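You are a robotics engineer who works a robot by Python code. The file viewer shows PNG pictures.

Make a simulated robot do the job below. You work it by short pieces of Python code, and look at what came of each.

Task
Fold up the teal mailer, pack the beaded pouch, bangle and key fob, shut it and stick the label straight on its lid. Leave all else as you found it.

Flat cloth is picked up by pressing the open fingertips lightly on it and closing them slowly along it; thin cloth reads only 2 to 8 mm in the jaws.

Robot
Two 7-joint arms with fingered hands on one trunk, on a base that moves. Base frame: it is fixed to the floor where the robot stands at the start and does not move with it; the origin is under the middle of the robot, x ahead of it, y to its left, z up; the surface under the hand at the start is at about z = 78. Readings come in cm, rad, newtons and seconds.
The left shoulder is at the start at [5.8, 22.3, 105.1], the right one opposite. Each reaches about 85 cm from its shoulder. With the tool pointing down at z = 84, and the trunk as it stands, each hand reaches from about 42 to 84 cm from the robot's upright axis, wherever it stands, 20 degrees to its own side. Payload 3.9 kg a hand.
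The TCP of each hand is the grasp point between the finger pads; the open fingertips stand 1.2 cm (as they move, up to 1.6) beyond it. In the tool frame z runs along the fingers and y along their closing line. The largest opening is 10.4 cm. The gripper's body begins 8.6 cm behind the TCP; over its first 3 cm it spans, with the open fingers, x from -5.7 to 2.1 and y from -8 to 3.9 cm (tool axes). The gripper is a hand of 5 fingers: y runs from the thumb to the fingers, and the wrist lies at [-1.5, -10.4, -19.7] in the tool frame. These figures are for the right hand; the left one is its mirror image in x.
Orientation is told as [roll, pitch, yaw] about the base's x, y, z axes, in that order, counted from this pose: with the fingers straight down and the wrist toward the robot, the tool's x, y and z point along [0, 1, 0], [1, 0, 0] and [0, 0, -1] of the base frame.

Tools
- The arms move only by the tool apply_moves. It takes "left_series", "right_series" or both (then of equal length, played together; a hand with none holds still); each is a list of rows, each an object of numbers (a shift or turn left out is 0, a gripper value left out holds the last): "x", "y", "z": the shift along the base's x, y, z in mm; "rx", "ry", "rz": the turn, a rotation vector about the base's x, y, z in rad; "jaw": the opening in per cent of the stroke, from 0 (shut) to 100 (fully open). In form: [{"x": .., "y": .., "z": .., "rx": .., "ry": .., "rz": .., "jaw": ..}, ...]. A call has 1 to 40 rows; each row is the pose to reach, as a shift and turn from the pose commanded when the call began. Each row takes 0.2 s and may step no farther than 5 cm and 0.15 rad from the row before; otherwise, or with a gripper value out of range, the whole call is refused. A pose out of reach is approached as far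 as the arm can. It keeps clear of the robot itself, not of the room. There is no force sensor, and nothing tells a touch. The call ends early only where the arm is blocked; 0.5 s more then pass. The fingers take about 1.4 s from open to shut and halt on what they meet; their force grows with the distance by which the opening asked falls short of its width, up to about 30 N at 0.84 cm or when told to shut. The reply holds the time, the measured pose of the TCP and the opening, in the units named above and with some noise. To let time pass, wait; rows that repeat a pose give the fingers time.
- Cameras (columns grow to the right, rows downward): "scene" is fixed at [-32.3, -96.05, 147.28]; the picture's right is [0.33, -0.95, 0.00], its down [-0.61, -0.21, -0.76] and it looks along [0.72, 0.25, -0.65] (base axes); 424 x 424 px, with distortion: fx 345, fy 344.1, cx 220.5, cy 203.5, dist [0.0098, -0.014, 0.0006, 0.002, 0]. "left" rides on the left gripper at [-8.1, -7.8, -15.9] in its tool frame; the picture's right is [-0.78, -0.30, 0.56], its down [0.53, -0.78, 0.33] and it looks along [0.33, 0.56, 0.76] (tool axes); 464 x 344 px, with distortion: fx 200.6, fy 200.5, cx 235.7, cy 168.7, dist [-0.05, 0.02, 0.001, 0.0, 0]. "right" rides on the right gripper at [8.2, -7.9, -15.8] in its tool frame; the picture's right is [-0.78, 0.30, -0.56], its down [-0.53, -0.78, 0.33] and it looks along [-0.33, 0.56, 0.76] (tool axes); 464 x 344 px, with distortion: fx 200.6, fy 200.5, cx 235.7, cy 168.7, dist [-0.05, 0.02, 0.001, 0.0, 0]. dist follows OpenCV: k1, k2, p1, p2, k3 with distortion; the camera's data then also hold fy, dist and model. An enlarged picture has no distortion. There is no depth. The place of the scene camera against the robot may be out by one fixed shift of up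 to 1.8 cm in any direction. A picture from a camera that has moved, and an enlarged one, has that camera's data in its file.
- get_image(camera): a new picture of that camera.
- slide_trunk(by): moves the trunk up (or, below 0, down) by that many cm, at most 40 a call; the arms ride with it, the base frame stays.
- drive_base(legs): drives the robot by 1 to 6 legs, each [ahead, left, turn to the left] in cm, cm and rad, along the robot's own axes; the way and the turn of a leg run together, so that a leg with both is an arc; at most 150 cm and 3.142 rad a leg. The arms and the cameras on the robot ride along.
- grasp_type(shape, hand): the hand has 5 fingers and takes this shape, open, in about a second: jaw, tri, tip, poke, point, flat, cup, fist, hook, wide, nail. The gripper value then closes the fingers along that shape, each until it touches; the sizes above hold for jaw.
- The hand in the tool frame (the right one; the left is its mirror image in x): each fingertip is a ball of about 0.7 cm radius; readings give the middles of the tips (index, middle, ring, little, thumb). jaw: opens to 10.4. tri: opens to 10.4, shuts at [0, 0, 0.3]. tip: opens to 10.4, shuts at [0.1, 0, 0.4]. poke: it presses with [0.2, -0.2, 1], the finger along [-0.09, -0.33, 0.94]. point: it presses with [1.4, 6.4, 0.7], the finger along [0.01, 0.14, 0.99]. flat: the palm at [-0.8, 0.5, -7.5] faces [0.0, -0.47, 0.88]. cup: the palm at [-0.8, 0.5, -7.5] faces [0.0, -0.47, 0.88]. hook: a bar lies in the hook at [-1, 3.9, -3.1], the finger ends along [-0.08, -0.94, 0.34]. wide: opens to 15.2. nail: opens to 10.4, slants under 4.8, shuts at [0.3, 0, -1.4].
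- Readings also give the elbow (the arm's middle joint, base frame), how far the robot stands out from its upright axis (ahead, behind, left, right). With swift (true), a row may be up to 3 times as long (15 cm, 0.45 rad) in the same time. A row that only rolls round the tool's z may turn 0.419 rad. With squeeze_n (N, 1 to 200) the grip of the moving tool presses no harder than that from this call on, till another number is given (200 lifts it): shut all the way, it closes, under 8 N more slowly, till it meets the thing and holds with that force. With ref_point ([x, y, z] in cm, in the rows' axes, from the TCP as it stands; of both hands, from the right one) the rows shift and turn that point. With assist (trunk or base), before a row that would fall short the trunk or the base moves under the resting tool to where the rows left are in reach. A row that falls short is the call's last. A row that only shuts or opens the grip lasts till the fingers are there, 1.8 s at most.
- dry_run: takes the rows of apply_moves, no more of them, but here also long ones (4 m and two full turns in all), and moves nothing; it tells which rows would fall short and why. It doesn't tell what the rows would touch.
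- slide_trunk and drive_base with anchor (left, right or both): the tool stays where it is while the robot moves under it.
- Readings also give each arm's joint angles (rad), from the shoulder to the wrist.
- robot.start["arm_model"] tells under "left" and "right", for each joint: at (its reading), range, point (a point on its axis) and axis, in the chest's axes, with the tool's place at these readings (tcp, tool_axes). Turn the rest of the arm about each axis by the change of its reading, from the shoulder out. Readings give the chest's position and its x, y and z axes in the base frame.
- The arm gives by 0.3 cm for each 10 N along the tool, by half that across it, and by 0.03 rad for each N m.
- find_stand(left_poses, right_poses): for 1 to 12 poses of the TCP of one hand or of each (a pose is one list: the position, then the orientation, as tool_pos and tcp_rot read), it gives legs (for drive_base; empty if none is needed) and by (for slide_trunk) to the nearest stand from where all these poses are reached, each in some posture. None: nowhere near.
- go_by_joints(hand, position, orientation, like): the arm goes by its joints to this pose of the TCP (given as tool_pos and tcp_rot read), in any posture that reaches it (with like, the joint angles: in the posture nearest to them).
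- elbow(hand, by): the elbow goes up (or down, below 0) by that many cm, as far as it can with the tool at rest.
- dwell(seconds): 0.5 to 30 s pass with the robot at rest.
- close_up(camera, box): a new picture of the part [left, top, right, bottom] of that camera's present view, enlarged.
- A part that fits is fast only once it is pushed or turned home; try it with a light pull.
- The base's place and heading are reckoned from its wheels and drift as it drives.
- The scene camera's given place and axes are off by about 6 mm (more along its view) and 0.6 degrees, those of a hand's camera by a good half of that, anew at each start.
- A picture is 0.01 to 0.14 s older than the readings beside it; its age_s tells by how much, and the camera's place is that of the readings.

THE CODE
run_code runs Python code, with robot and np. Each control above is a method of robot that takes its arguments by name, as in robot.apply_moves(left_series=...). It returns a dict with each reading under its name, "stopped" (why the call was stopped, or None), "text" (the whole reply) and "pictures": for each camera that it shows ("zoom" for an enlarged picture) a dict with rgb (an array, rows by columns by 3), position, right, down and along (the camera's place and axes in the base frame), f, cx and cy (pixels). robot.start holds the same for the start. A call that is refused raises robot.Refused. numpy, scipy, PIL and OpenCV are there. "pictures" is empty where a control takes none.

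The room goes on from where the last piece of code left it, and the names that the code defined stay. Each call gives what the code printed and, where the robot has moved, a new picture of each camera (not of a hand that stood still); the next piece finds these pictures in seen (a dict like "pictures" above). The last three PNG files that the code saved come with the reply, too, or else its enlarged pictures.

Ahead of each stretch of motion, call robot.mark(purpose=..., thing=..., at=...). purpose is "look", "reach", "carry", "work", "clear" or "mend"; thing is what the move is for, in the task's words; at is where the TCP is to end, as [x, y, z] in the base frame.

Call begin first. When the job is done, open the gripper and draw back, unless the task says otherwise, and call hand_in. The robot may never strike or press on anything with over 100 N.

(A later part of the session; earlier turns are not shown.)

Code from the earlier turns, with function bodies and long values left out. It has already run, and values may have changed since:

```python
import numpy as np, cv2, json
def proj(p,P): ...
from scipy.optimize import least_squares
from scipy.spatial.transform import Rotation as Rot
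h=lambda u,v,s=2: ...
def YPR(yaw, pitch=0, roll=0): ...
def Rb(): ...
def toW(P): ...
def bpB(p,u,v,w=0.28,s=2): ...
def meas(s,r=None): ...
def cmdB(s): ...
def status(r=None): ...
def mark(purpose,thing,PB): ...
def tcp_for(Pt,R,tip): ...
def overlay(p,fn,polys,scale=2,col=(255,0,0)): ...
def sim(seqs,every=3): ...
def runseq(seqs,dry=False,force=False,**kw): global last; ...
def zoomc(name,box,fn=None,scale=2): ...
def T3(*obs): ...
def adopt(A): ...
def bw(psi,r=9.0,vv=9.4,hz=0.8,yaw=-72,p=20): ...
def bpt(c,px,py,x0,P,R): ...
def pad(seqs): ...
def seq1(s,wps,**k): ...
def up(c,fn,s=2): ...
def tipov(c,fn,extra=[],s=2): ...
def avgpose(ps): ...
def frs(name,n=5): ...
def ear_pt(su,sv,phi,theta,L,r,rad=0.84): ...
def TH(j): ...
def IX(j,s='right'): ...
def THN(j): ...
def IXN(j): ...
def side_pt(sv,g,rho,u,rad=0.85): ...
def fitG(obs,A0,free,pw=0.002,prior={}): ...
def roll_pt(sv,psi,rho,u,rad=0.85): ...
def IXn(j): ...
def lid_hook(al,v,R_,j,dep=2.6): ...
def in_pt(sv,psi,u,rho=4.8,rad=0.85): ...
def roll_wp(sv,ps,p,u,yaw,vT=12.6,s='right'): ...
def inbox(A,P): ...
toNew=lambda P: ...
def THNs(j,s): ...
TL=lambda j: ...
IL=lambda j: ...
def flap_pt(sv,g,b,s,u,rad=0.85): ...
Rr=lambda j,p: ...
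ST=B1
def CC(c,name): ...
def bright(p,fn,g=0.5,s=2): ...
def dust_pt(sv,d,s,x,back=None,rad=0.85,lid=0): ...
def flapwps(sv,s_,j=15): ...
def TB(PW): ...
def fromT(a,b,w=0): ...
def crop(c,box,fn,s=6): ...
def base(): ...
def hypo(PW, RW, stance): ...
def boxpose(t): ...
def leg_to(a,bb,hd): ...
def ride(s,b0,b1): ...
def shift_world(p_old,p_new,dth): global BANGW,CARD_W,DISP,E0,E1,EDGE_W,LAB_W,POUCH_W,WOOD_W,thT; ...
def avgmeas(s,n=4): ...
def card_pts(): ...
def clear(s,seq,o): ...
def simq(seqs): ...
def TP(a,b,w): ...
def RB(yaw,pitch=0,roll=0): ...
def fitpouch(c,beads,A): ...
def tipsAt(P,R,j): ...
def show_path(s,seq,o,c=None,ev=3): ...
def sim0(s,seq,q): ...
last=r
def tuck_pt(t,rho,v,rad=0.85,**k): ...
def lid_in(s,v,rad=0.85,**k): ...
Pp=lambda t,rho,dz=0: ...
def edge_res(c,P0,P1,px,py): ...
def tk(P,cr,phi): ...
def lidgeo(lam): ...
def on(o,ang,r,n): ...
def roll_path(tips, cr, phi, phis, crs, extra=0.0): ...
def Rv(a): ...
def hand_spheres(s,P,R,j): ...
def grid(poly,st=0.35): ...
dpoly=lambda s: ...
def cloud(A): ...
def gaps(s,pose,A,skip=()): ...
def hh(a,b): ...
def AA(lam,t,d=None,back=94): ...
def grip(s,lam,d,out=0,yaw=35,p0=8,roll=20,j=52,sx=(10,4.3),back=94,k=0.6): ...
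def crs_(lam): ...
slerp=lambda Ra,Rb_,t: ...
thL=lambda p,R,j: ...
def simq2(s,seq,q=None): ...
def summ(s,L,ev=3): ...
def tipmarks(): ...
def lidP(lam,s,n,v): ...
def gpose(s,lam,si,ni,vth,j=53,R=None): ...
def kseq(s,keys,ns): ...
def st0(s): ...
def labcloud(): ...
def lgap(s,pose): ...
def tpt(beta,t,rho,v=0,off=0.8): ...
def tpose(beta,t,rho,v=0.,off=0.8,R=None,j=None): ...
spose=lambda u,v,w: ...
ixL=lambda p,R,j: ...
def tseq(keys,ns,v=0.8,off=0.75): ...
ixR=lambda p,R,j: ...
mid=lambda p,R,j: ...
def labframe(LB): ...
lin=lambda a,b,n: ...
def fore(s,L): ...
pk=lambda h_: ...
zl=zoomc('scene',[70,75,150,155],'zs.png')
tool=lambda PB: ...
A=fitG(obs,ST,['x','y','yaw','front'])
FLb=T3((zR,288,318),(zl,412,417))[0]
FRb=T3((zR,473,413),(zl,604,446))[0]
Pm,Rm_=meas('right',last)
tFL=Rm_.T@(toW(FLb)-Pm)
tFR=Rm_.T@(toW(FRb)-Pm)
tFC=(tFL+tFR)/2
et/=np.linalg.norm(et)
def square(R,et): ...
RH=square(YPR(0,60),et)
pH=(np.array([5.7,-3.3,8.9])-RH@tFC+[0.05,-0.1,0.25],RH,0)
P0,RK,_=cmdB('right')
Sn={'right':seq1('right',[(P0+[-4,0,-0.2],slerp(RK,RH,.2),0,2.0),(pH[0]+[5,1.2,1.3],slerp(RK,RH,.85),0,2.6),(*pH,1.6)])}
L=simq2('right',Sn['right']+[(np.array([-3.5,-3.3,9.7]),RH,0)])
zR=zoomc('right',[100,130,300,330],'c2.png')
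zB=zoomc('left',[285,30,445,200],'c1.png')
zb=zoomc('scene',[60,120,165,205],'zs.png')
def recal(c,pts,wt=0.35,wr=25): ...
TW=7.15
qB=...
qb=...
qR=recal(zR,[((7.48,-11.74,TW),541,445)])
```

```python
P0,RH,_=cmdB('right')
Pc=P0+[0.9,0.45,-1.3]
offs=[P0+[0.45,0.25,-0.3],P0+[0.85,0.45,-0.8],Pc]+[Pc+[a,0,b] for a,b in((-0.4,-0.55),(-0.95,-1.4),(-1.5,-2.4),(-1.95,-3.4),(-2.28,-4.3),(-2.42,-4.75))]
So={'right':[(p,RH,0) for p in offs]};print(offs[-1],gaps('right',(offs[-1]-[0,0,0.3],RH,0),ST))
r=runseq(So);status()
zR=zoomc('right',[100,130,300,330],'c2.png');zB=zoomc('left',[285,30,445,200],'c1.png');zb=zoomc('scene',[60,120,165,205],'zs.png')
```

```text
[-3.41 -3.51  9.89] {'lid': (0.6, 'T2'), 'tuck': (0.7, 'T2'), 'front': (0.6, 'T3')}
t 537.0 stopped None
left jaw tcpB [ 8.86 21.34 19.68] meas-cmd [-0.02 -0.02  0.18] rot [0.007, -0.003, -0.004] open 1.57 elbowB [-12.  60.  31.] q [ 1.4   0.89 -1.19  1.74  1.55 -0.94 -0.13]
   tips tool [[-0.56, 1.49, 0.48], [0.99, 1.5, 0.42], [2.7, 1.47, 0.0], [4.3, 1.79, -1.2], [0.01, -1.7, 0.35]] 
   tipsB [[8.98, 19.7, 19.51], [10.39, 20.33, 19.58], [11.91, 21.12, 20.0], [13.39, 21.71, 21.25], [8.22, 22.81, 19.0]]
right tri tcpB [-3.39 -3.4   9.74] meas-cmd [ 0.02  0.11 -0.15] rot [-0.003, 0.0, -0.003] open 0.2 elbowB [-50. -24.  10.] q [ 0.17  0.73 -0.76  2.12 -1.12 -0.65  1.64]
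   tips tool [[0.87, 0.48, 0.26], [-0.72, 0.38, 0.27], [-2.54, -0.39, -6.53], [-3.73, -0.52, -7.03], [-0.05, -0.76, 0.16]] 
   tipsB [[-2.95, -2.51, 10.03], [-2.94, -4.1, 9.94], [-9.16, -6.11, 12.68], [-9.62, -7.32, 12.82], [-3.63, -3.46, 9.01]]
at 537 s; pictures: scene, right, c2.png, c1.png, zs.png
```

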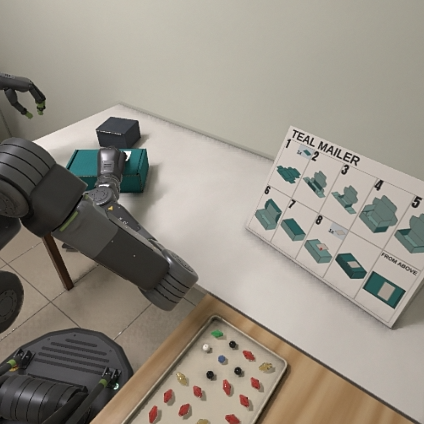

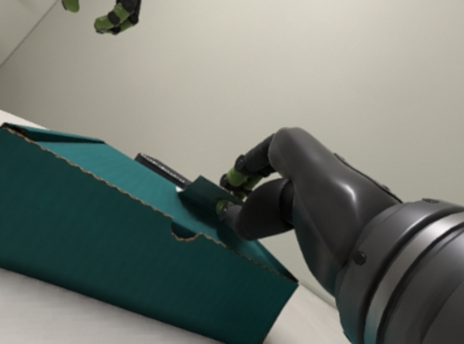

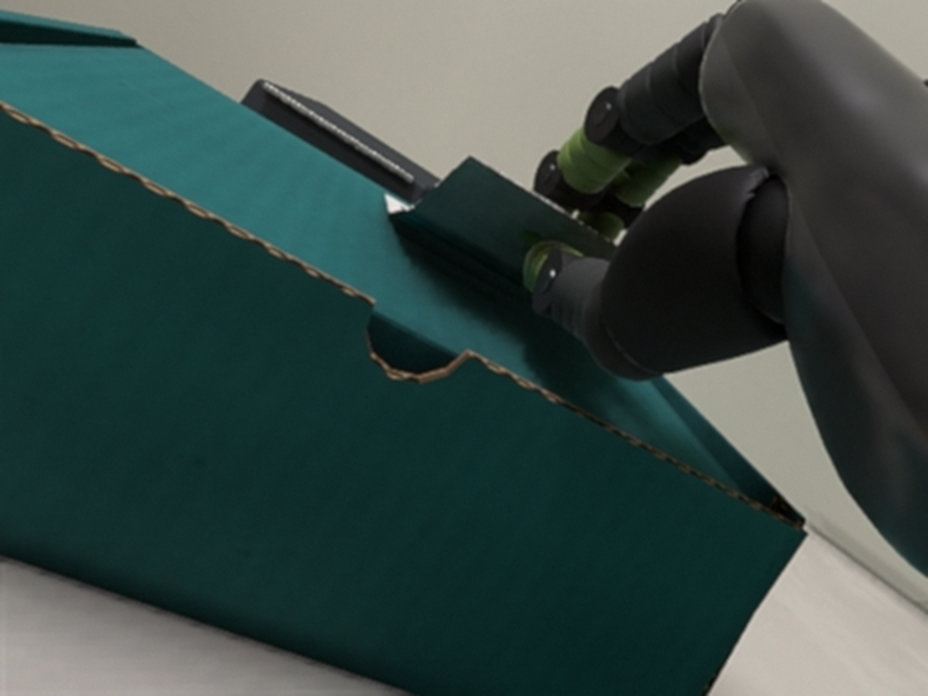

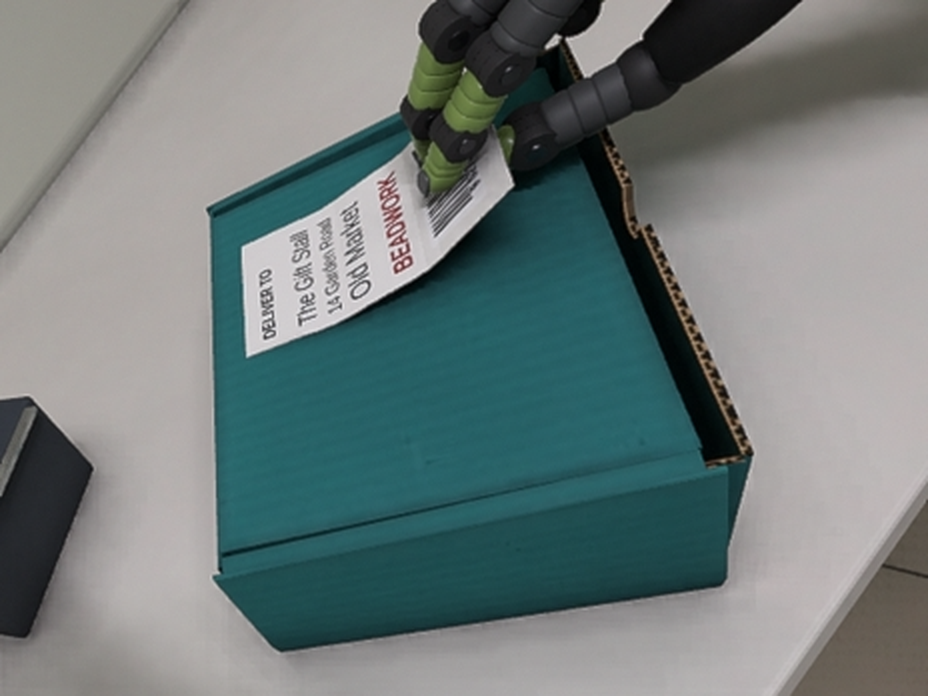

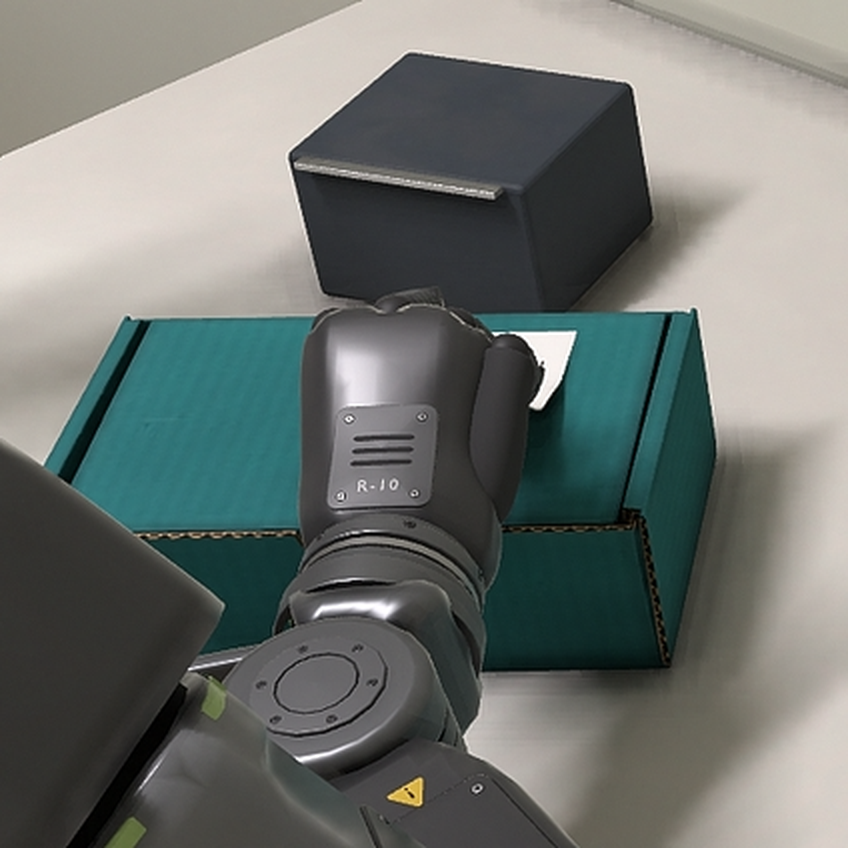

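```python
qB=recal(zB,[((7.48,11.74,TW),214,575),((-7.48,11.74,TW),729,466),((7.48,11.74,.1),280,651),((-7.48,11.74,.1),725,583),((-7.48,-11.74,TW),544,39),((7.48,-11.74,TW),206,208)])
qb=recal(zb,[((7.48,-11.74,TW),696,310),((7.48,11.74,TW),126,317),((-7.48,-11.74,.1),670,666),((7.48,-11.74,.1),717,458),((-7.48,-11.74,TW),646,520)])
print(T3((qB,241,247),(qb,576,331)))
for px,py in((248,357),(241,247),(320,331),(212,213),(222,551)): print(bpB(qB,px,py,7.15).round(2))
Rn=cmdB('right')
for yw,pt in((-66,3),(-80,3),(-90,3)):
    RPp=YPR(yw,pt);p=(tcp_for([3.6,-3.2,7.7],RPp,[0.25,0,0.35]),RPp,22)
    C,_=hand_spheres('left',*p);L=simq2('left',lin(cmdB('left'),p,10))
    print(yw,hh(p,Rn),hh(p,(Rn[0],Rn[1],20)),C[[0,6,12,24]].round(1).tolist(),L[-1][0].round(1),round(L[-1][2],2))
```

```text
recal [ 0.05  0.18 -0.11 -0.   -0.   -0.  ] 0.1
recal [-0.23 -0.35  0.09 -0.01 -0.    0.01] 0.21
(array([ 5.79, -7.03,  7.27]), [0.02, 0.02])
[5.76 0.55 7.15]
[ 5.82 -7.17  7.15]
[2.65 0.6  7.15]
[  7.26 -10.99   7.15]
[ 7.18 10.59  7.15]
-66 (3.6, 'T3', 'I0') (3.0, 'T3', 'I0') [[3.6, -5.2, 7.8], [5.1, -4.5, 7.8], [6.7, -3.8, 8.2], [2.6, -1.5, 7.7]] [ 1.4  0.2 -1.4  1.3  1.1 -0.9  0.3] 0.0
-80 (4.4, 'T2', 'I0') (3.9, 'T3', 'I0') [[3.1, -5.2, 7.8], [4.8, -4.9, 7.8], [6.4, -4.6, 8.2], [3.0, -1.3, 7.7]] [ 1.4  0.1 -1.4  1.2  1.4 -0.9 -0.1] 0.0
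-90 (4.3, 'I1', 'M0') (3.8, 'I3', 'R0') [[2.8, -5.0, 7.8], [4.4, -5.0, 7.8], [6.2, -5.0, 8.2], [3.4, -1.3, 7.7]] [ 1.4  0.1 -1.4  1.1  1.5 -1.  -0.5] 0.0
at 537 s; pictures: none, as the robot has not moved
```

```python
RPp=YPR(-80,3);jp=12
dab=lambda u,w,v=-3.3:(tcp_for([u,v,w],RPp,[0.25,0,0.35]),RPp,jp)
PL0,RL0,jL0=cmdB('left')
Sp={'left':seq1('left',[(np.array([5.6,4,14.0]),RPp,jp,3.8),(*dab(4.2,9.6),2.4),(*dab(4.2,8.1),0.9),(*dab(4.2,7.45),0.4)])}
for p in Sp['left']: print(p[0].round(1),hh(p,Rn)[0])
mark('work','label',Sp['left'][-1][0])
r=runseq(Sp);status()
zb=zoomc('scene',[60,120,165,205],'zs.png');cL=frs('left');overlay(cL,'c1.png',[])
```

```text
[ 8.5 19.2 19. ] 23.0
[ 7.8 15.2 17.9] 19.0
[ 7.1 11.5 16.8] 15.5
[ 6.4  8.2 15.6] 12.4
[ 5.9  5.3 14.5] 9.8
[ 5.3  2.7 13.4] 7.8
[ 4.7 -0.  12.3] 6.0
[ 4.2 -2.3 11.1] 5.2
[ 4.  -3.3 10.1] 4.9
[ 4.  -3.3  9.1] 4.9
[ 4.  -3.3  8.4] 4.8
[ 4.  -3.3  7.9] 4.8
[ 4.  -3.3  7.8] 4.8
t 539.8 stopped None
left jaw tcpB [ 3.79 -3.35  8.41] meas-cmd [-0.16 -0.02  0.61] rot [0.003, -0.003, -0.003] open 1.32 elbowB [-8. 36. 27.] q [ 1.37  0.14 -1.39  1.22  1.37 -0.92 -0.16]
   tips tool [[-0.51, 1.22, 0.34], [1.02, 1.39, 0.44], [2.7, 1.43, -0.03], [4.27, 1.62, -1.18], [-0.1, -1.34, 0.28]] 
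   tipsB [[3.5, -4.65, 8.13], [5.03, -4.56, 8.05], [6.69, -4.29, 8.52], [8.26, -4.16, 9.69], [3.46, -2.06, 8.07]]
right tri tcpB [-3.23 -3.61  9.75] meas-cmd [ 0.18 -0.1  -0.14] rot [-0.003, -0.002, -0.002] open 0.0 elbowB [-50. -24.  11.] q [ 0.17  0.73 -0.77  2.12 -1.12 -0.65  1.64]
   tips tool [[0.8, 0.43, 0.43], [-0.78, 0.29, 0.39], [-2.54, -0.39, -6.53], [-3.73, -0.52, -7.03], [0.11, -0.66, 0.19]] 
   tipsB [[-2.67, -2.79, 9.91], [-2.73, -4.37, 9.81], [-9.0, -6.33, 12.68], [-9.46, -7.53, 12.82], [-3.4, -3.5, 9.09]]
left pos sd [0. 0. 0.] ang sd [0. 0. 0.]
at 540 s; pictures: scene, left, zs.png, c1.png
```

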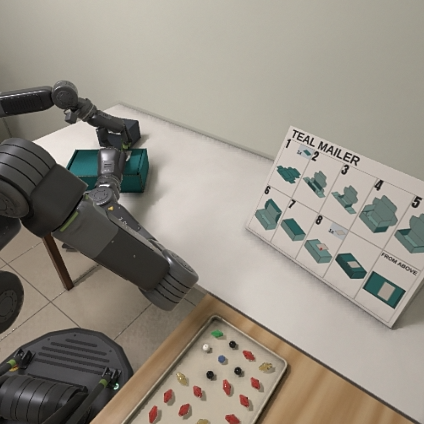

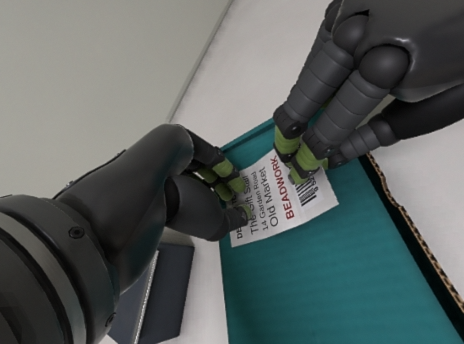

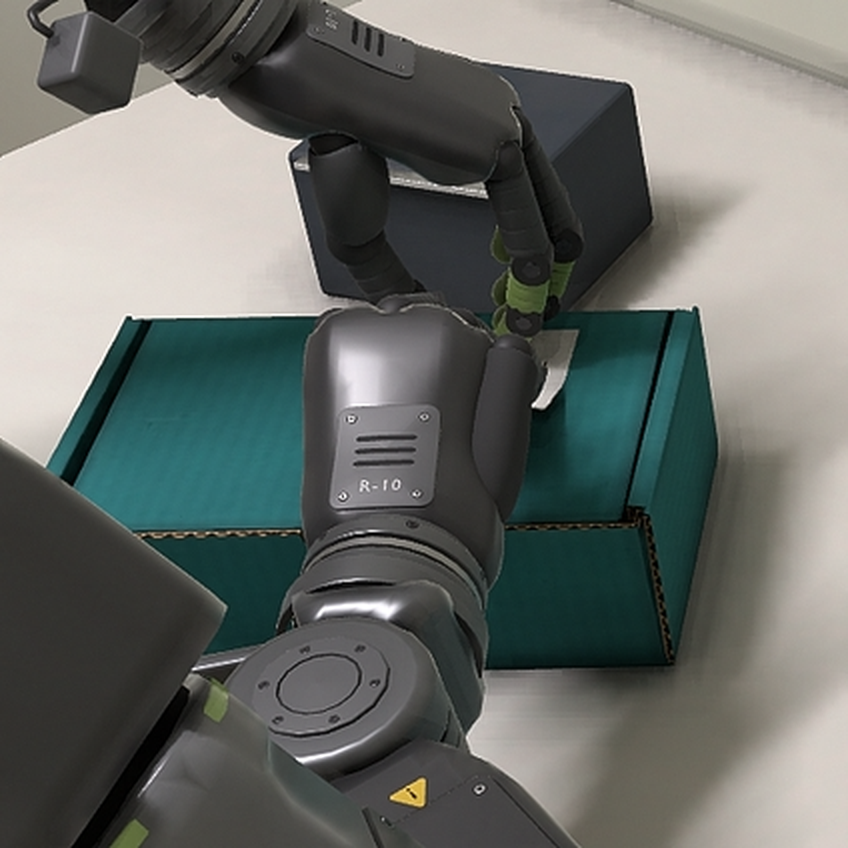

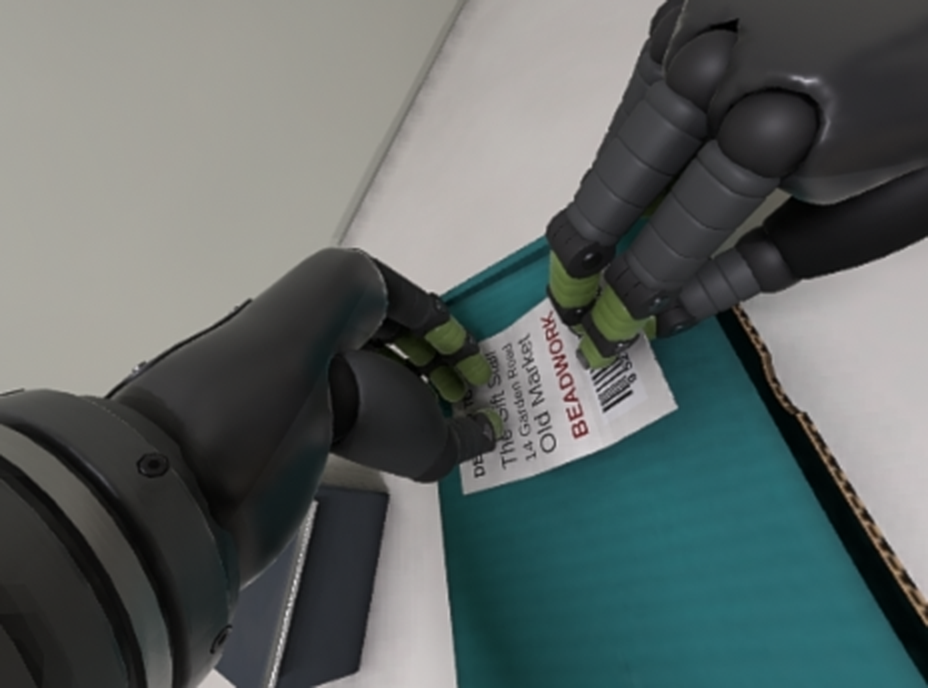

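```python
P0,RH,_=cmdB('right')
Rend=YPR(12,48)
wr=[(P0+[0.15,0,0.45],RH,11,0.5),(P0+[0.0,0,0.95],RH,24,0.6),(P0+[-1.8,0,1.1],RH,26,0.9),(P0+[-5.0,-0.3,2.0],RH,28,1.8),(np.array([-12,-12,17.0]),slerp(RH,Rend,.7),40,2.8),(np.array([-11,-19,19.0]),Rend,50,2.8)]
Sq={'right':seq1('right',wr)}
for p in Sq['right']: print(p[0].round(1),round(p[2]),gaps('right',(p[0]-[0,0,0.15],p[1],p[2]),ST),hh(cmdB('left'),p)[0])
o=sim(Sq,20);c=clear('right',Sq['right'],o);summ('right',o['right'],3);runseq(Sq,dry=True)
```

```text
[-3.3 -3.5 10.1] 5 {'lid': (0.7, 'T2'), 'tuck': (0.8, 'T2'), 'front': (0.8, 'T3')} 4.5
[-3.3 -3.5 10.6] 17 {'lid': (0.8, 'T2'), 'tuck': (0.8, 'T2'), 'front': (1.1, 'T3')} 4.2
[-3.6 -3.5 10.9] 24 {'lid': (0.8, 'T2'), 'tuck': (0.8, 'T2'), 'front': (0.9, 'T2')} 4.2
[-4.5 -3.5 10.9] 25 {'lid': (0.8, 'T1'), 'tuck': (0.9, 'T1'), 'front': (0.8, 'T2')} 4.9
[-5.6 -3.5 11.1] 26 {'lid': (0.9, 'T0'), 'tuck': (1.1, 'T0'), 'front': (0.9, 'T1')} 5.9
[-7.3 -3.7 11.5] 27 {'front': (1.3, 'T0')} 7.3
[-8.8 -4.  12.1] 29 {} 7.7
[-10.   -5.4  13.3] 32 {} 8.6
[-11.1  -7.7  14.8] 35 {} 10.2
[-11.8 -10.4  16.3] 38 {} 12.1
[-12.  -12.8  17.3] 41 {} 13.2
[-11.8 -15.2  18.1] 45 {} 14.4
[-11.4 -17.7  18.7] 48 {} 15.6
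[-11. -19.  19.] 50 {} 16.3
right 0 tcp [-3.3 -3.5 10.1] elbow [-50. -24.  11.] wrist [-26.  -6.  11.] q [ 0.2  0.7 -0.8  2.1 -1.1 -0.6  1.6] err 0.0
right 13 tcp [-11. -19.  19.] elbow [-53. -34.  44.] wrist [-32. -25.  24.] q [-0.1  1.9 -0.5  2.3 -1.3 -0.7  2.8] err 0.0
min: arm axis-card, cam-card, tcp-card, elbow w, cam-wall, wrist-wall [27.1 35.3 30.3 11.  57.8 53.3] at rows [13 13 13  0 13 13] max err 0.0
right max dq [0.07 0.2  0.11 0.07 0.11 0.04 0.26] q2max 1.87 err 0.0
   0 [ 0.2  0.7 -0.8  2.1 -1.1 -0.6  1.6] elbow T [-67.  -9.] 11
   3 [ 0.2  0.8 -0.8  2.2 -1.1 -0.7  1.6] elbow T [-68.  -9.] 12
   6 [ 0.   0.9 -0.7  2.3 -1.1 -0.7  1.7] elbow T [-72. -10.] 14
   9 [-0.1  1.4 -0.5  2.4 -1.  -0.7  2. ] elbow T [-79.  -7.] 28
   12 [-0.1  1.8 -0.5  2.3 -1.3 -0.7  2.7] elbow T [-77.  -5.] 43
   13 [-0.1  1.9 -0.5  2.3 -1.3 -0.7  2.8] elbow T [-77.  -5.] 44
DRY 14 every row is in reach
at 540 s; pictures: scene
```

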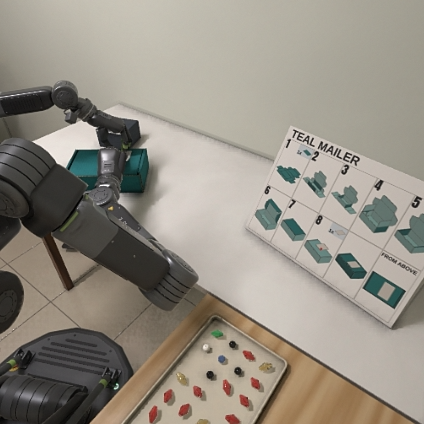

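```python
for Pe,Rend in(((-13.5,-9,16.5),YPR(6,38)),((-12,-12,17),YPR(8,32))):
    wr=[(P0+[0.15,0,0.45],RH,11,0.5),(P0+[0.0,0,0.95],RH,24,0.6),(P0+[-1.8,0,1.1],RH,26,0.9),(P0+[-5.0,-0.3,2.0],slerp(RH,Rend,.15),28,1.8),(np.array(Pe),Rend,45,2.4)]
    Sq={'right':seq1('right',wr)}
    print([gaps('right',(p[0]-[0,0,0.15],p[1],p[2]),ST).get('front',('-',))[0] for p in Sq['right']],hh(dab(-4.6,7.6),Sq['right'][-1]))
    summ('right',simq2('right',Sq['right']),3)
runseq(Sq,dry=True)
```

```text
[0.8, 1.1, 0.9, 0.8, 1.0, 1.4, '-', '-', '-', '-', '-'] (4.4, 'P0', 'I0')
right max dq [0.05 0.17 0.04 0.09 0.19 0.09 0.07] q2max 1.45 err 1.99
   0 [ 0.2  0.7 -0.8  2.1 -1.1 -0.6  1.6] elbow T [-67.  -9.] 11
   3 [ 0.2  0.8 -0.8  2.2 -1.1 -0.7  1.6] elbow T [-68.  -9.] 12
   6 [ 0.1  0.9 -0.8  2.4 -0.9 -0.7  1.5] elbow T [-72.  -9.] 15
   9 [ 0.2  1.3 -0.7  2.5 -0.4 -0.7  1.5] elbow T [-77.  -6.] 27
   10 [ 0.2  1.4 -0.7  2.5 -0.3 -0.6  1.6] elbow T [-78.  -5.] 31
[0.8, 1.1, 1.0, 0.8, 0.9, 1.3, '-', '-', '-', '-', '-', '-'] (5.4, 'P0', 'I0')
right max dq [0.09 0.16 0.03 0.08 0.24 0.08 0.08] q2max 1.53 err 0.27
   0 [ 0.2  0.7 -0.8  2.1 -1.1 -0.6  1.6] elbow T [-67.  -9.] 11
   3 [ 0.2  0.8 -0.8  2.2 -1.1 -0.7  1.6] elbow T [-68.  -9.] 12
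   6 [ 0.1  0.9 -0.8  2.3 -0.9 -0.7  1.5] elbow T [-72.  -9.] 15
   9 [ 0.3  1.3 -0.7  2.5 -0.3 -0.7  1.4] elbow T [-77.  -5.] 26
   11 [ 0.4  1.5 -0.7  2.5  0.1 -0.6  1.3] elbow T [-79.  -5.] 34
DRY 12 right hand would fall short: row 10, 11 (row 10: joint 4 at its end (1 is at the shoulder); short by 0.8 cm and 0.035 rad; another posture of the arm reaches the last pose; with assist the robot looks for a place from which the rows are in reach)
at 540 s; pictures: scene
```

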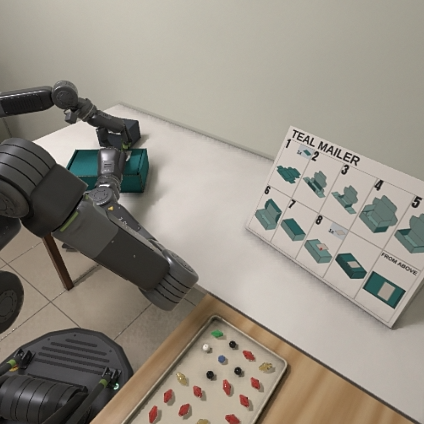

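```python
for Pe,Rend in(((-3,-22,15),YPR(0,36)),((-1,-21,15),YPR(5,30))):
    wr=[(P0+[0.15,0,0.45],RH,11,0.5),(P0+[0.0,0,0.95],RH,24,0.6),(P0+[-1.8,0,1.1],RH,26,0.9),(P0+[-4.4,-0.8,2.0],slerp(RH,Rend,.1),28,1.6),(np.array([-7,-12,14.2]),slerp(RH,Rend,.6),36,2.6),(np.array(Pe),Rend,45,2.8)]
    Sq={'right':seq1('right',wr)}
    print([gaps('right',(p[0]-[0,0,0.15],p[1],p[2]),ST).get('front',('-',))[0] for p in Sq['right']],hh(dab(-4.6,7.6),Sq['right'][-1]))
    o={'right':simq2('right',Sq['right'])};summ('right',o['right'],3);c=clear('right',Sq['right'],o)
runseq(Sq,dry=True)
```

```text
[0.8, 1.1, 0.9, 0.9, 1.0, '-', '-', '-', '-', '-', '-', '-', '-', '-'] (13.4, 'I4', 'T1')
right max dq [0.11 0.12 0.05 0.08 0.19 0.07 0.12] q2max 1.35 err 0.0
   0 [ 0.2  0.7 -0.8  2.1 -1.1 -0.6  1.6] elbow T [-67.  -9.] 11
   3 [ 0.1  0.8 -0.8  2.2 -1.1 -0.7  1.6] elbow T [-68.  -9.] 12
   6 [ 0.1  0.9 -0.7  2.3 -0.9 -0.7  1.5] elbow T [-72.  -8.] 15
   9 [ 0.3  1.2 -0.7  2.3 -0.4 -0.7  1.5] elbow T [-76.  -5.] 24
   12 [ 0.5  1.3 -0.7  2.1  0.  -0.5  1.3] elbow T [-76.  -3.] 29
   13 [ 0.6  1.4 -0.8  2.1  0.1 -0.5  1.2] elbow T [-76.  -3.] 29
min: arm axis-card, cam-card, tcp-card, elbow w, cam-wall, wrist-wall [26.4 34.9 30.5 11.  49.9 47.3] at rows [13 13 13  0 13 13] max err 0.0
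[0.8, 1.1, 0.9, 0.9, 1.0, '-', '-', '-', '-', '-', '-', '-', '-', '-'] (12.6, 'I4', 'T1')
right max dq [0.17 0.13 0.1  0.11 0.27 0.07 0.23] q2max 1.34 err 0.0
   0 [ 0.2  0.7 -0.8  2.1 -1.1 -0.6  1.6] elbow T [-67.  -9.] 11
   3 [ 0.1  0.8 -0.8  2.2 -1.1 -0.7  1.6] elbow T [-68.  -9.] 12
   6 [ 0.1  0.9 -0.7  2.3 -0.8 -0.7  1.5] elbow T [-72.  -8.] 16
   9 [ 0.4  1.3 -0.7  2.3 -0.2 -0.6  1.4] elbow T [-76.  -4.] 26
   12 [ 0.8  1.3 -0.9  2.1  0.5 -0.5  0.9] elbow T [-75.  -1.] 29
   13 [ 0.9  1.3 -1.   2.   0.6 -0.5  0.8] elbow T [-75.  -1.] 29
min: arm axis-card, cam-card, tcp-card, elbow w, cam-wall, wrist-wall [25.8 35.4 32.5 11.  48.  44.3] at rows [13 13 13  0 13 13] max err 0.0
DRY 14 every row is in reach
at 540 s; pictures: scene
```

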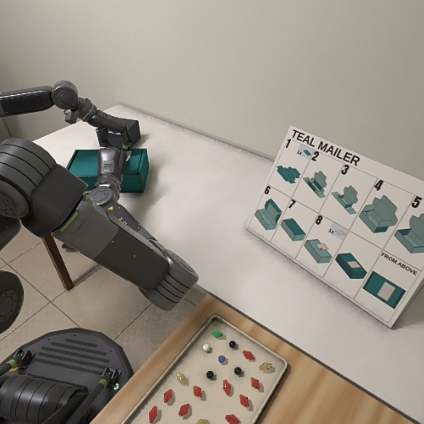

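```python
Pe,Rend=(-3,-22,15),YPR(0,36)
wr=[(P0+[0.15,0,0.45],RH,11,0.5),(P0+[0.0,0,0.95],RH,24,0.6),(P0+[-1.8,0,1.1],RH,26,0.9),(P0+[-4.4,-0.8,2.0],slerp(RH,Rend,.1),28,1.6),(np.array([-7,-12,14.2]),slerp(RH,Rend,.6),36,2.6),(np.array(Pe),Rend,45,2.8)]
Sq={'right':seq1('right',wr)}
mark('clear','label',Pe)
r=runseq({'right':Sq['right'][:7]},squeeze_n=200);status()
zb=zoomc('scene',[60,120,165,205],'zs.png');zL=zoomc('left',[200,100,400,280],'c1.png')
```

```text
t 542.4 stopped None
left jaw tcpB [ 3.64 -3.8   8.55] meas-cmd [-0.31 -0.47  0.75] rot [-0.002, -0.001, -0.002] open 1.21 elbowB [-7. 36. 27.] q [ 1.37  0.14 -1.39  1.22  1.37 -0.91 -0.16]
   tips tool [[-0.51, 1.22, 0.34], [1.02, 1.39, 0.44], [2.7, 1.43, -0.03], [4.27, 1.62, -1.18], [0.03, -1.28, 0.24]] 
   tipsB [[3.35, -5.1, 8.28], [4.89, -5.01, 8.19], [6.54, -4.74, 8.67], [8.11, -4.59, 9.83], [3.45, -2.54, 8.24]]
right tri tcpB [-7.75 -4.97 12.16] meas-cmd [ 0.02  0.22 -0.19] rot [-0.005, -0.004, -0.004] open 3.32 elbowB [-52. -27.  15.] q [ 0.12  0.9  -0.75  2.33 -0.9  -0.76  1.51]
   tips tool [[0.95, 2.12, 0.43], [-0.88, 2.19, 0.45], [-2.54, -0.7, -5.49], [-3.79, -0.8, -6.23], [0.02, -2.57, 0.29]] 
   tipsB [[-6.21, -3.98, 13.66], [-6.11, -5.81, 13.71], [-12.6, -7.61, 14.72], [-13.24, -8.88, 15.06], [-8.97, -4.98, 9.89]]
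at 543 s; pictures: scene, right, left, zs.png, c1.png
```

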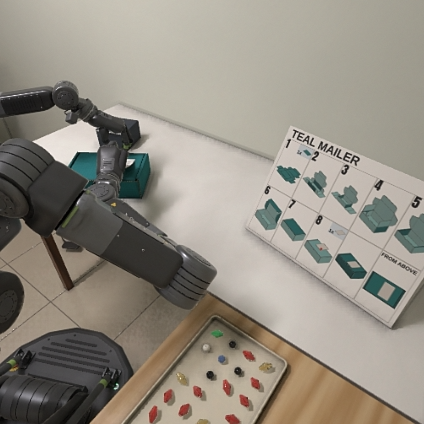

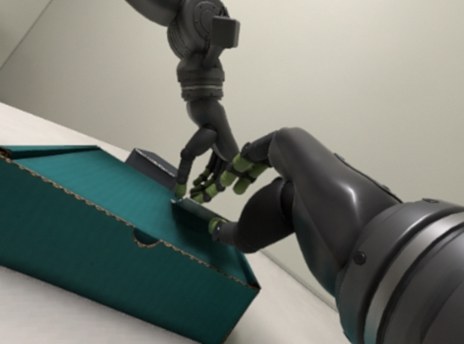

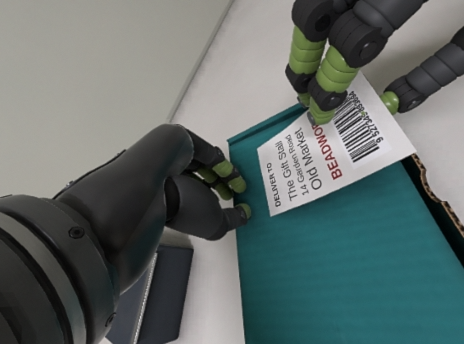

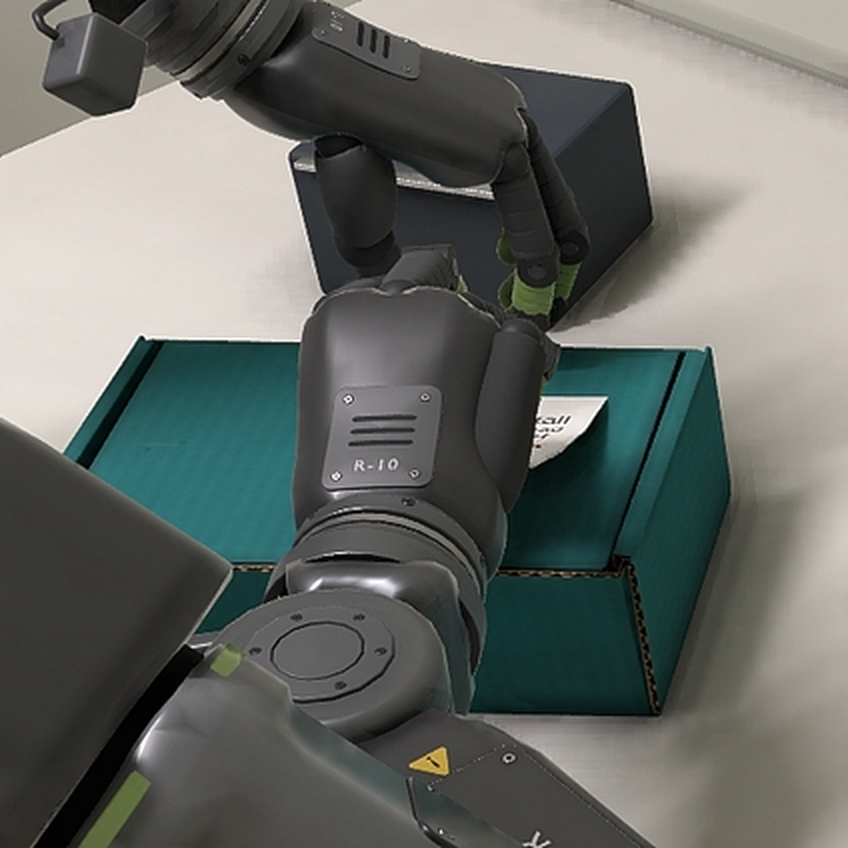

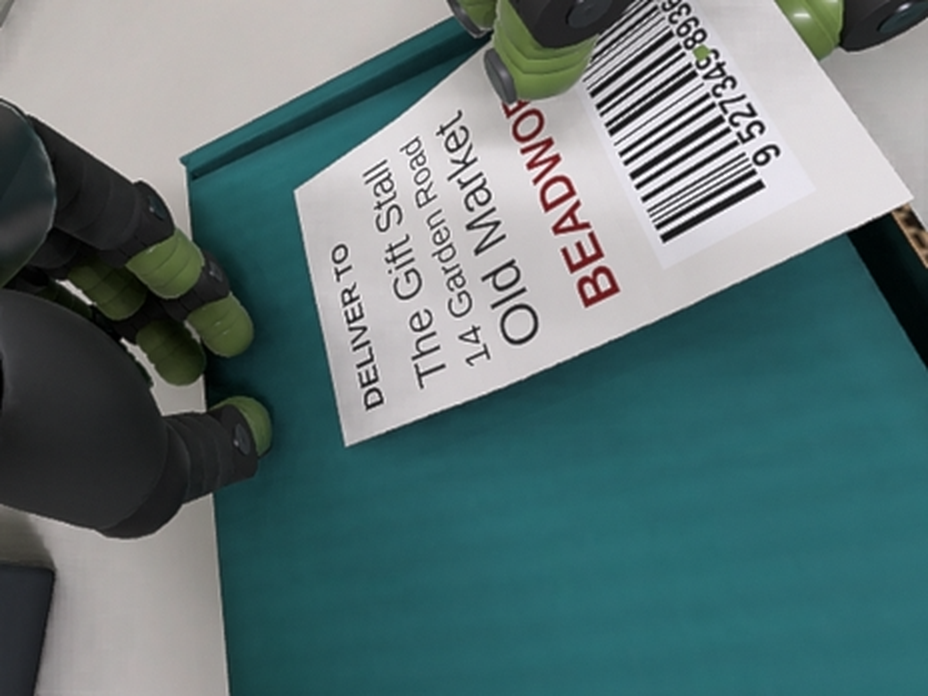

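```python
zR=zoomc('right',[160,170,260,260],'c2.png');zL2=zoomc('left',[215,40,464,260],'c1.png');cL=frs('left');cR=frs('right')
zR2=zoomc('right',[0,120,280,344],'zs.png')
```

```text
left pos sd [0. 0. 0.] ang sd [0. 0. 0.]
right pos sd [0. 0. 0.] ang sd [0. 0. 0.]
at 543 s; pictures: c2.png, c1.png, zs.png
```

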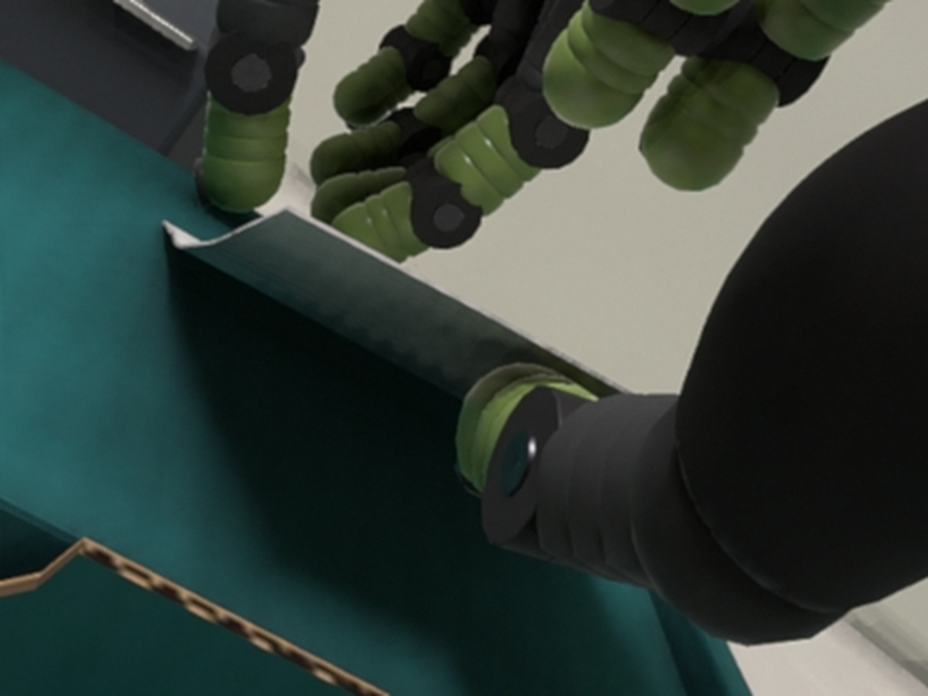

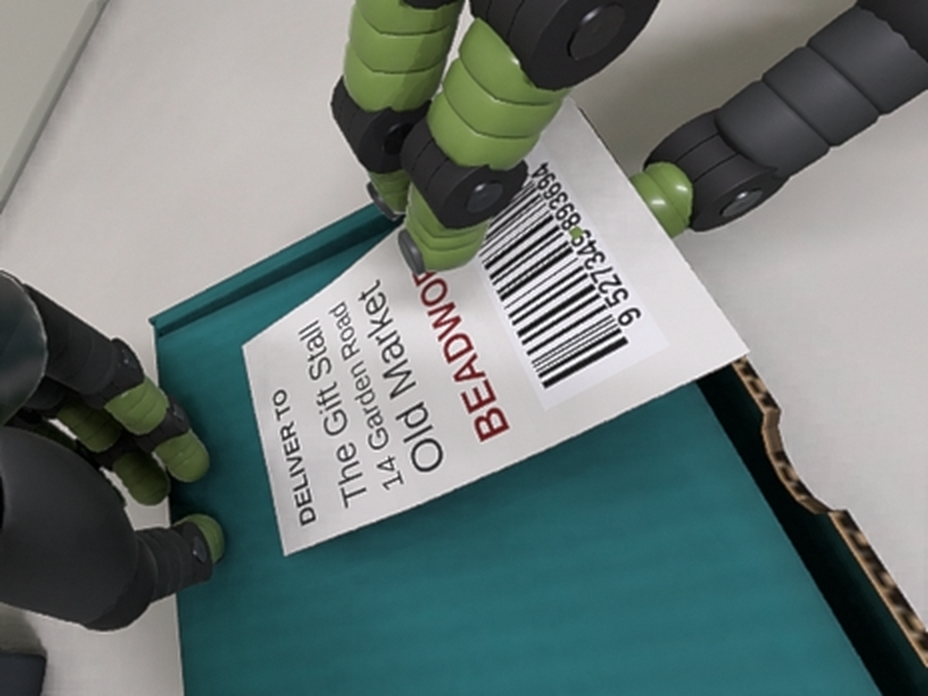

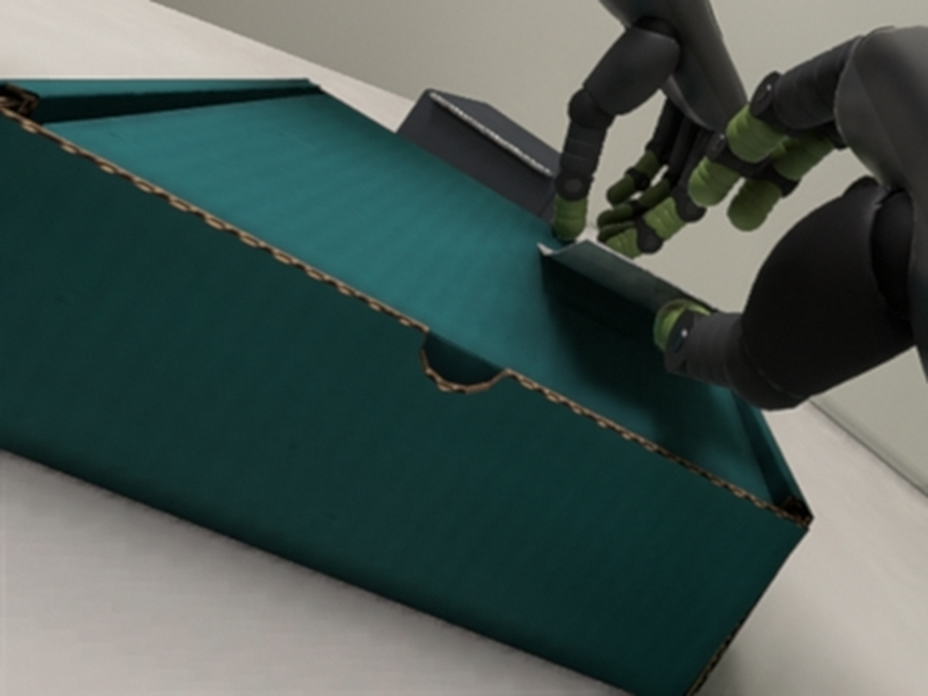

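```python
obs=[(zb,'base',7.48,-11.74,TW,711,348),(zb,'base',7.48,11.74,TW,139,337),(zb,'base',-7.48,-11.74,.1,661,715),(zb,'base',7.48,-11.74,.1,731,499),(zb,'base',-7.48,-11.74,TW,638,565),
(zL2,'base',7.48,-11.74,TW,150,320),(zR2,'base',7.48,11.74,TW,308,79),(zR2,'base',-7.48,-11.74,TW,812,517),(zR2,'front',-14.41,-11.22,0.14,808,528),(zR2,'front',-14.41,1.3,0.14,428,329),(zR2,'front',-14.41,-1.3,0.14,505,371),(zL2,'front',-14.41,1.3,0.14,838,511),(zL2,'front',-14.41,-1.3,0.14,770,413)]
A=fitG(obs,ST,['x','y','yaw'])
print('FL',T3((zL2,285,556),(zR,163,221)),'FR',T3((zL2,243,345),(zb,608,398)),'NL',T3((zL2,749,353),(zR,287,210)))
print('dot',bpB(zL2,577,233,10.6))
```

```text
{'x': -2.0, 'y': -0.36, 'yaw': -3.93} res [0.18 0.2  0.21 0.1  0.18 0.08 0.13 0.09 0.04 0.13 0.27 0.41 0.19]
FL (array([ 1.05, -1.3 ,  7.31]), [0.11, 0.11]) FR (array([ 0.78, -9.01,  7.45]), [0.08, 0.08]) NL (array([-9.52, -0.86, 11.  ]), [0.09, 0.09])
dot [-8.58 -4.94 10.6 ]
at 543 s; pictures: none, as the robot has not moved
```

```python
adopt(A);ST.update(A)
P0,R0_,j0=cmdB('right');th0=P0+R0_@np.array([0,-2.45,0.28]);PL0,RL0,jL0=cmdB('left')
print(P0,j0,th0,PL0)
def keepth(j,extra=0): return (th0-R0_@np.array([0,-0.75-(2.45-0.75)*j/j0,0.28])+R0_@[0,0,extra],R0_,j)
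sr=[keepth(j0)]+[keepth(j,e) for j,e in((23,.04),(17,.08),(11,.12),(5,.15),(0,.15),(0,.15))]
pAside=(np.array([7.5,7,14.5]),RL0,jL0)
sl=seq1('left',[(PL0+[0,0,2.6],RL0,jL0,1.3),(*pAside,3.0)])
Sr=pad({'left':sl,'right':sr})
for a,b in zip(Sr['left'],Sr['right']): print(a[0].round(1),b[0].round(1),round(b[2]),hh(a,b)[0],gaps('right',b,ST))
print(hh(pAside,(np.array([-1,-3.5,16.]),YPR(0,60),0)))
runseq(Sr,dry=True)
```

```text
[-5.42 -5.21 12.35] 29.657071400951136 [-6.58 -5.32 10.18] [ 6.14 -2.55  7.8 ]
[ 6.1 -2.6  8.4] [-5.4 -5.2 12.4] 30 8.0 {}
[ 6.1 -2.6  9.6] [-5.6 -5.2 12. ] 23 8.8 {}
[ 6.2 -2.5 10.8] [-5.8 -5.2 11.7] 17 9.2 {}
[ 6.3 -1.1 11.9] [-5.9 -5.3 11.4] 11 9.8 {}
[ 6.7  1.5 13. ] [-6.1 -5.3 11.1] 5 11.2 {}
[ 7.2  5.  14. ] [-6.3 -5.3 10.9] 0 13.7 {}
[ 7.5  7.  14.5] [-6.3 -5.3 10.9] 0 15.0 {}
(9.0, 'I3', 'I0')
DRY 7 every row is in reach
at 543 s; pictures: scene
```

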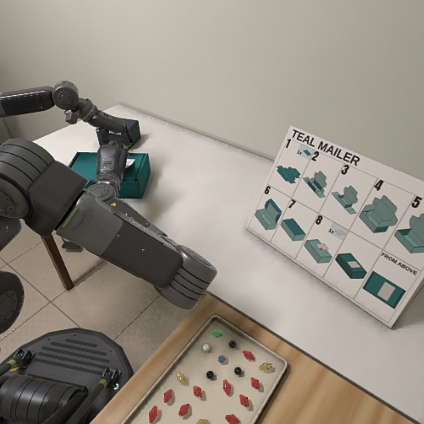

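```python
mark('mend','label',Sr['right'][-1][0])
r=runseq(Sr,squeeze_n=8);status()
zR=zoomc('right',[130,150,270,290],'c2.png');zL2=zoomc('left',[215,20,464,280],'c1.png');zb=zoomc('scene',[60,120,165,205],'zs.png')
```

```text
t 545.2 stopped None
left jaw tcpB [ 7.56  7.14 14.72] meas-cmd [0.06 0.14 0.22] rot [0.004, -0.004, 0.001] open 1.21 elbowB [-8. 45. 30.] q [ 1.44  0.41 -1.31  1.44  1.49 -1.04 -0.21]
   tips tool [[-0.51, 1.22, 0.34], [1.02, 1.39, 0.44], [2.7, 1.43, -0.03], [4.27, 1.62, -1.18], [-0.03, -1.44, 0.32]] 
   tipsB [[7.37, 5.82, 14.44], [8.9, 6.02, 14.36], [10.53, 6.41, 14.84], [12.08, 6.66, 16.0], [7.19, 8.52, 14.33]]
right tri tcpB [-6.24 -5.02 10.69] meas-cmd [ 0.03  0.27 -0.18] rot [-0.004, -0.004, -0.004] open 1.09 elbowB [-49. -30.  14.] q [ 0.06  0.91 -0.74  2.32 -0.99 -0.74  1.57]
   tips tool [[0.79, 0.89, 0.25], [-0.86, 0.72, 0.21], [-2.49, -0.44, -6.51], [-3.67, -0.6, -7.06], [0.07, -0.47, 0.0]] 
   tipsB [[-5.6, -4.16, 11.28], [-5.58, -5.82, 11.17], [-11.59, -8.0, 14.04], [-12.03, -9.22, 14.23], [-6.51, -4.97, 10.31]]
at 545 s; pictures: scene, right, left, c2.png, c1.png, zs.png
```

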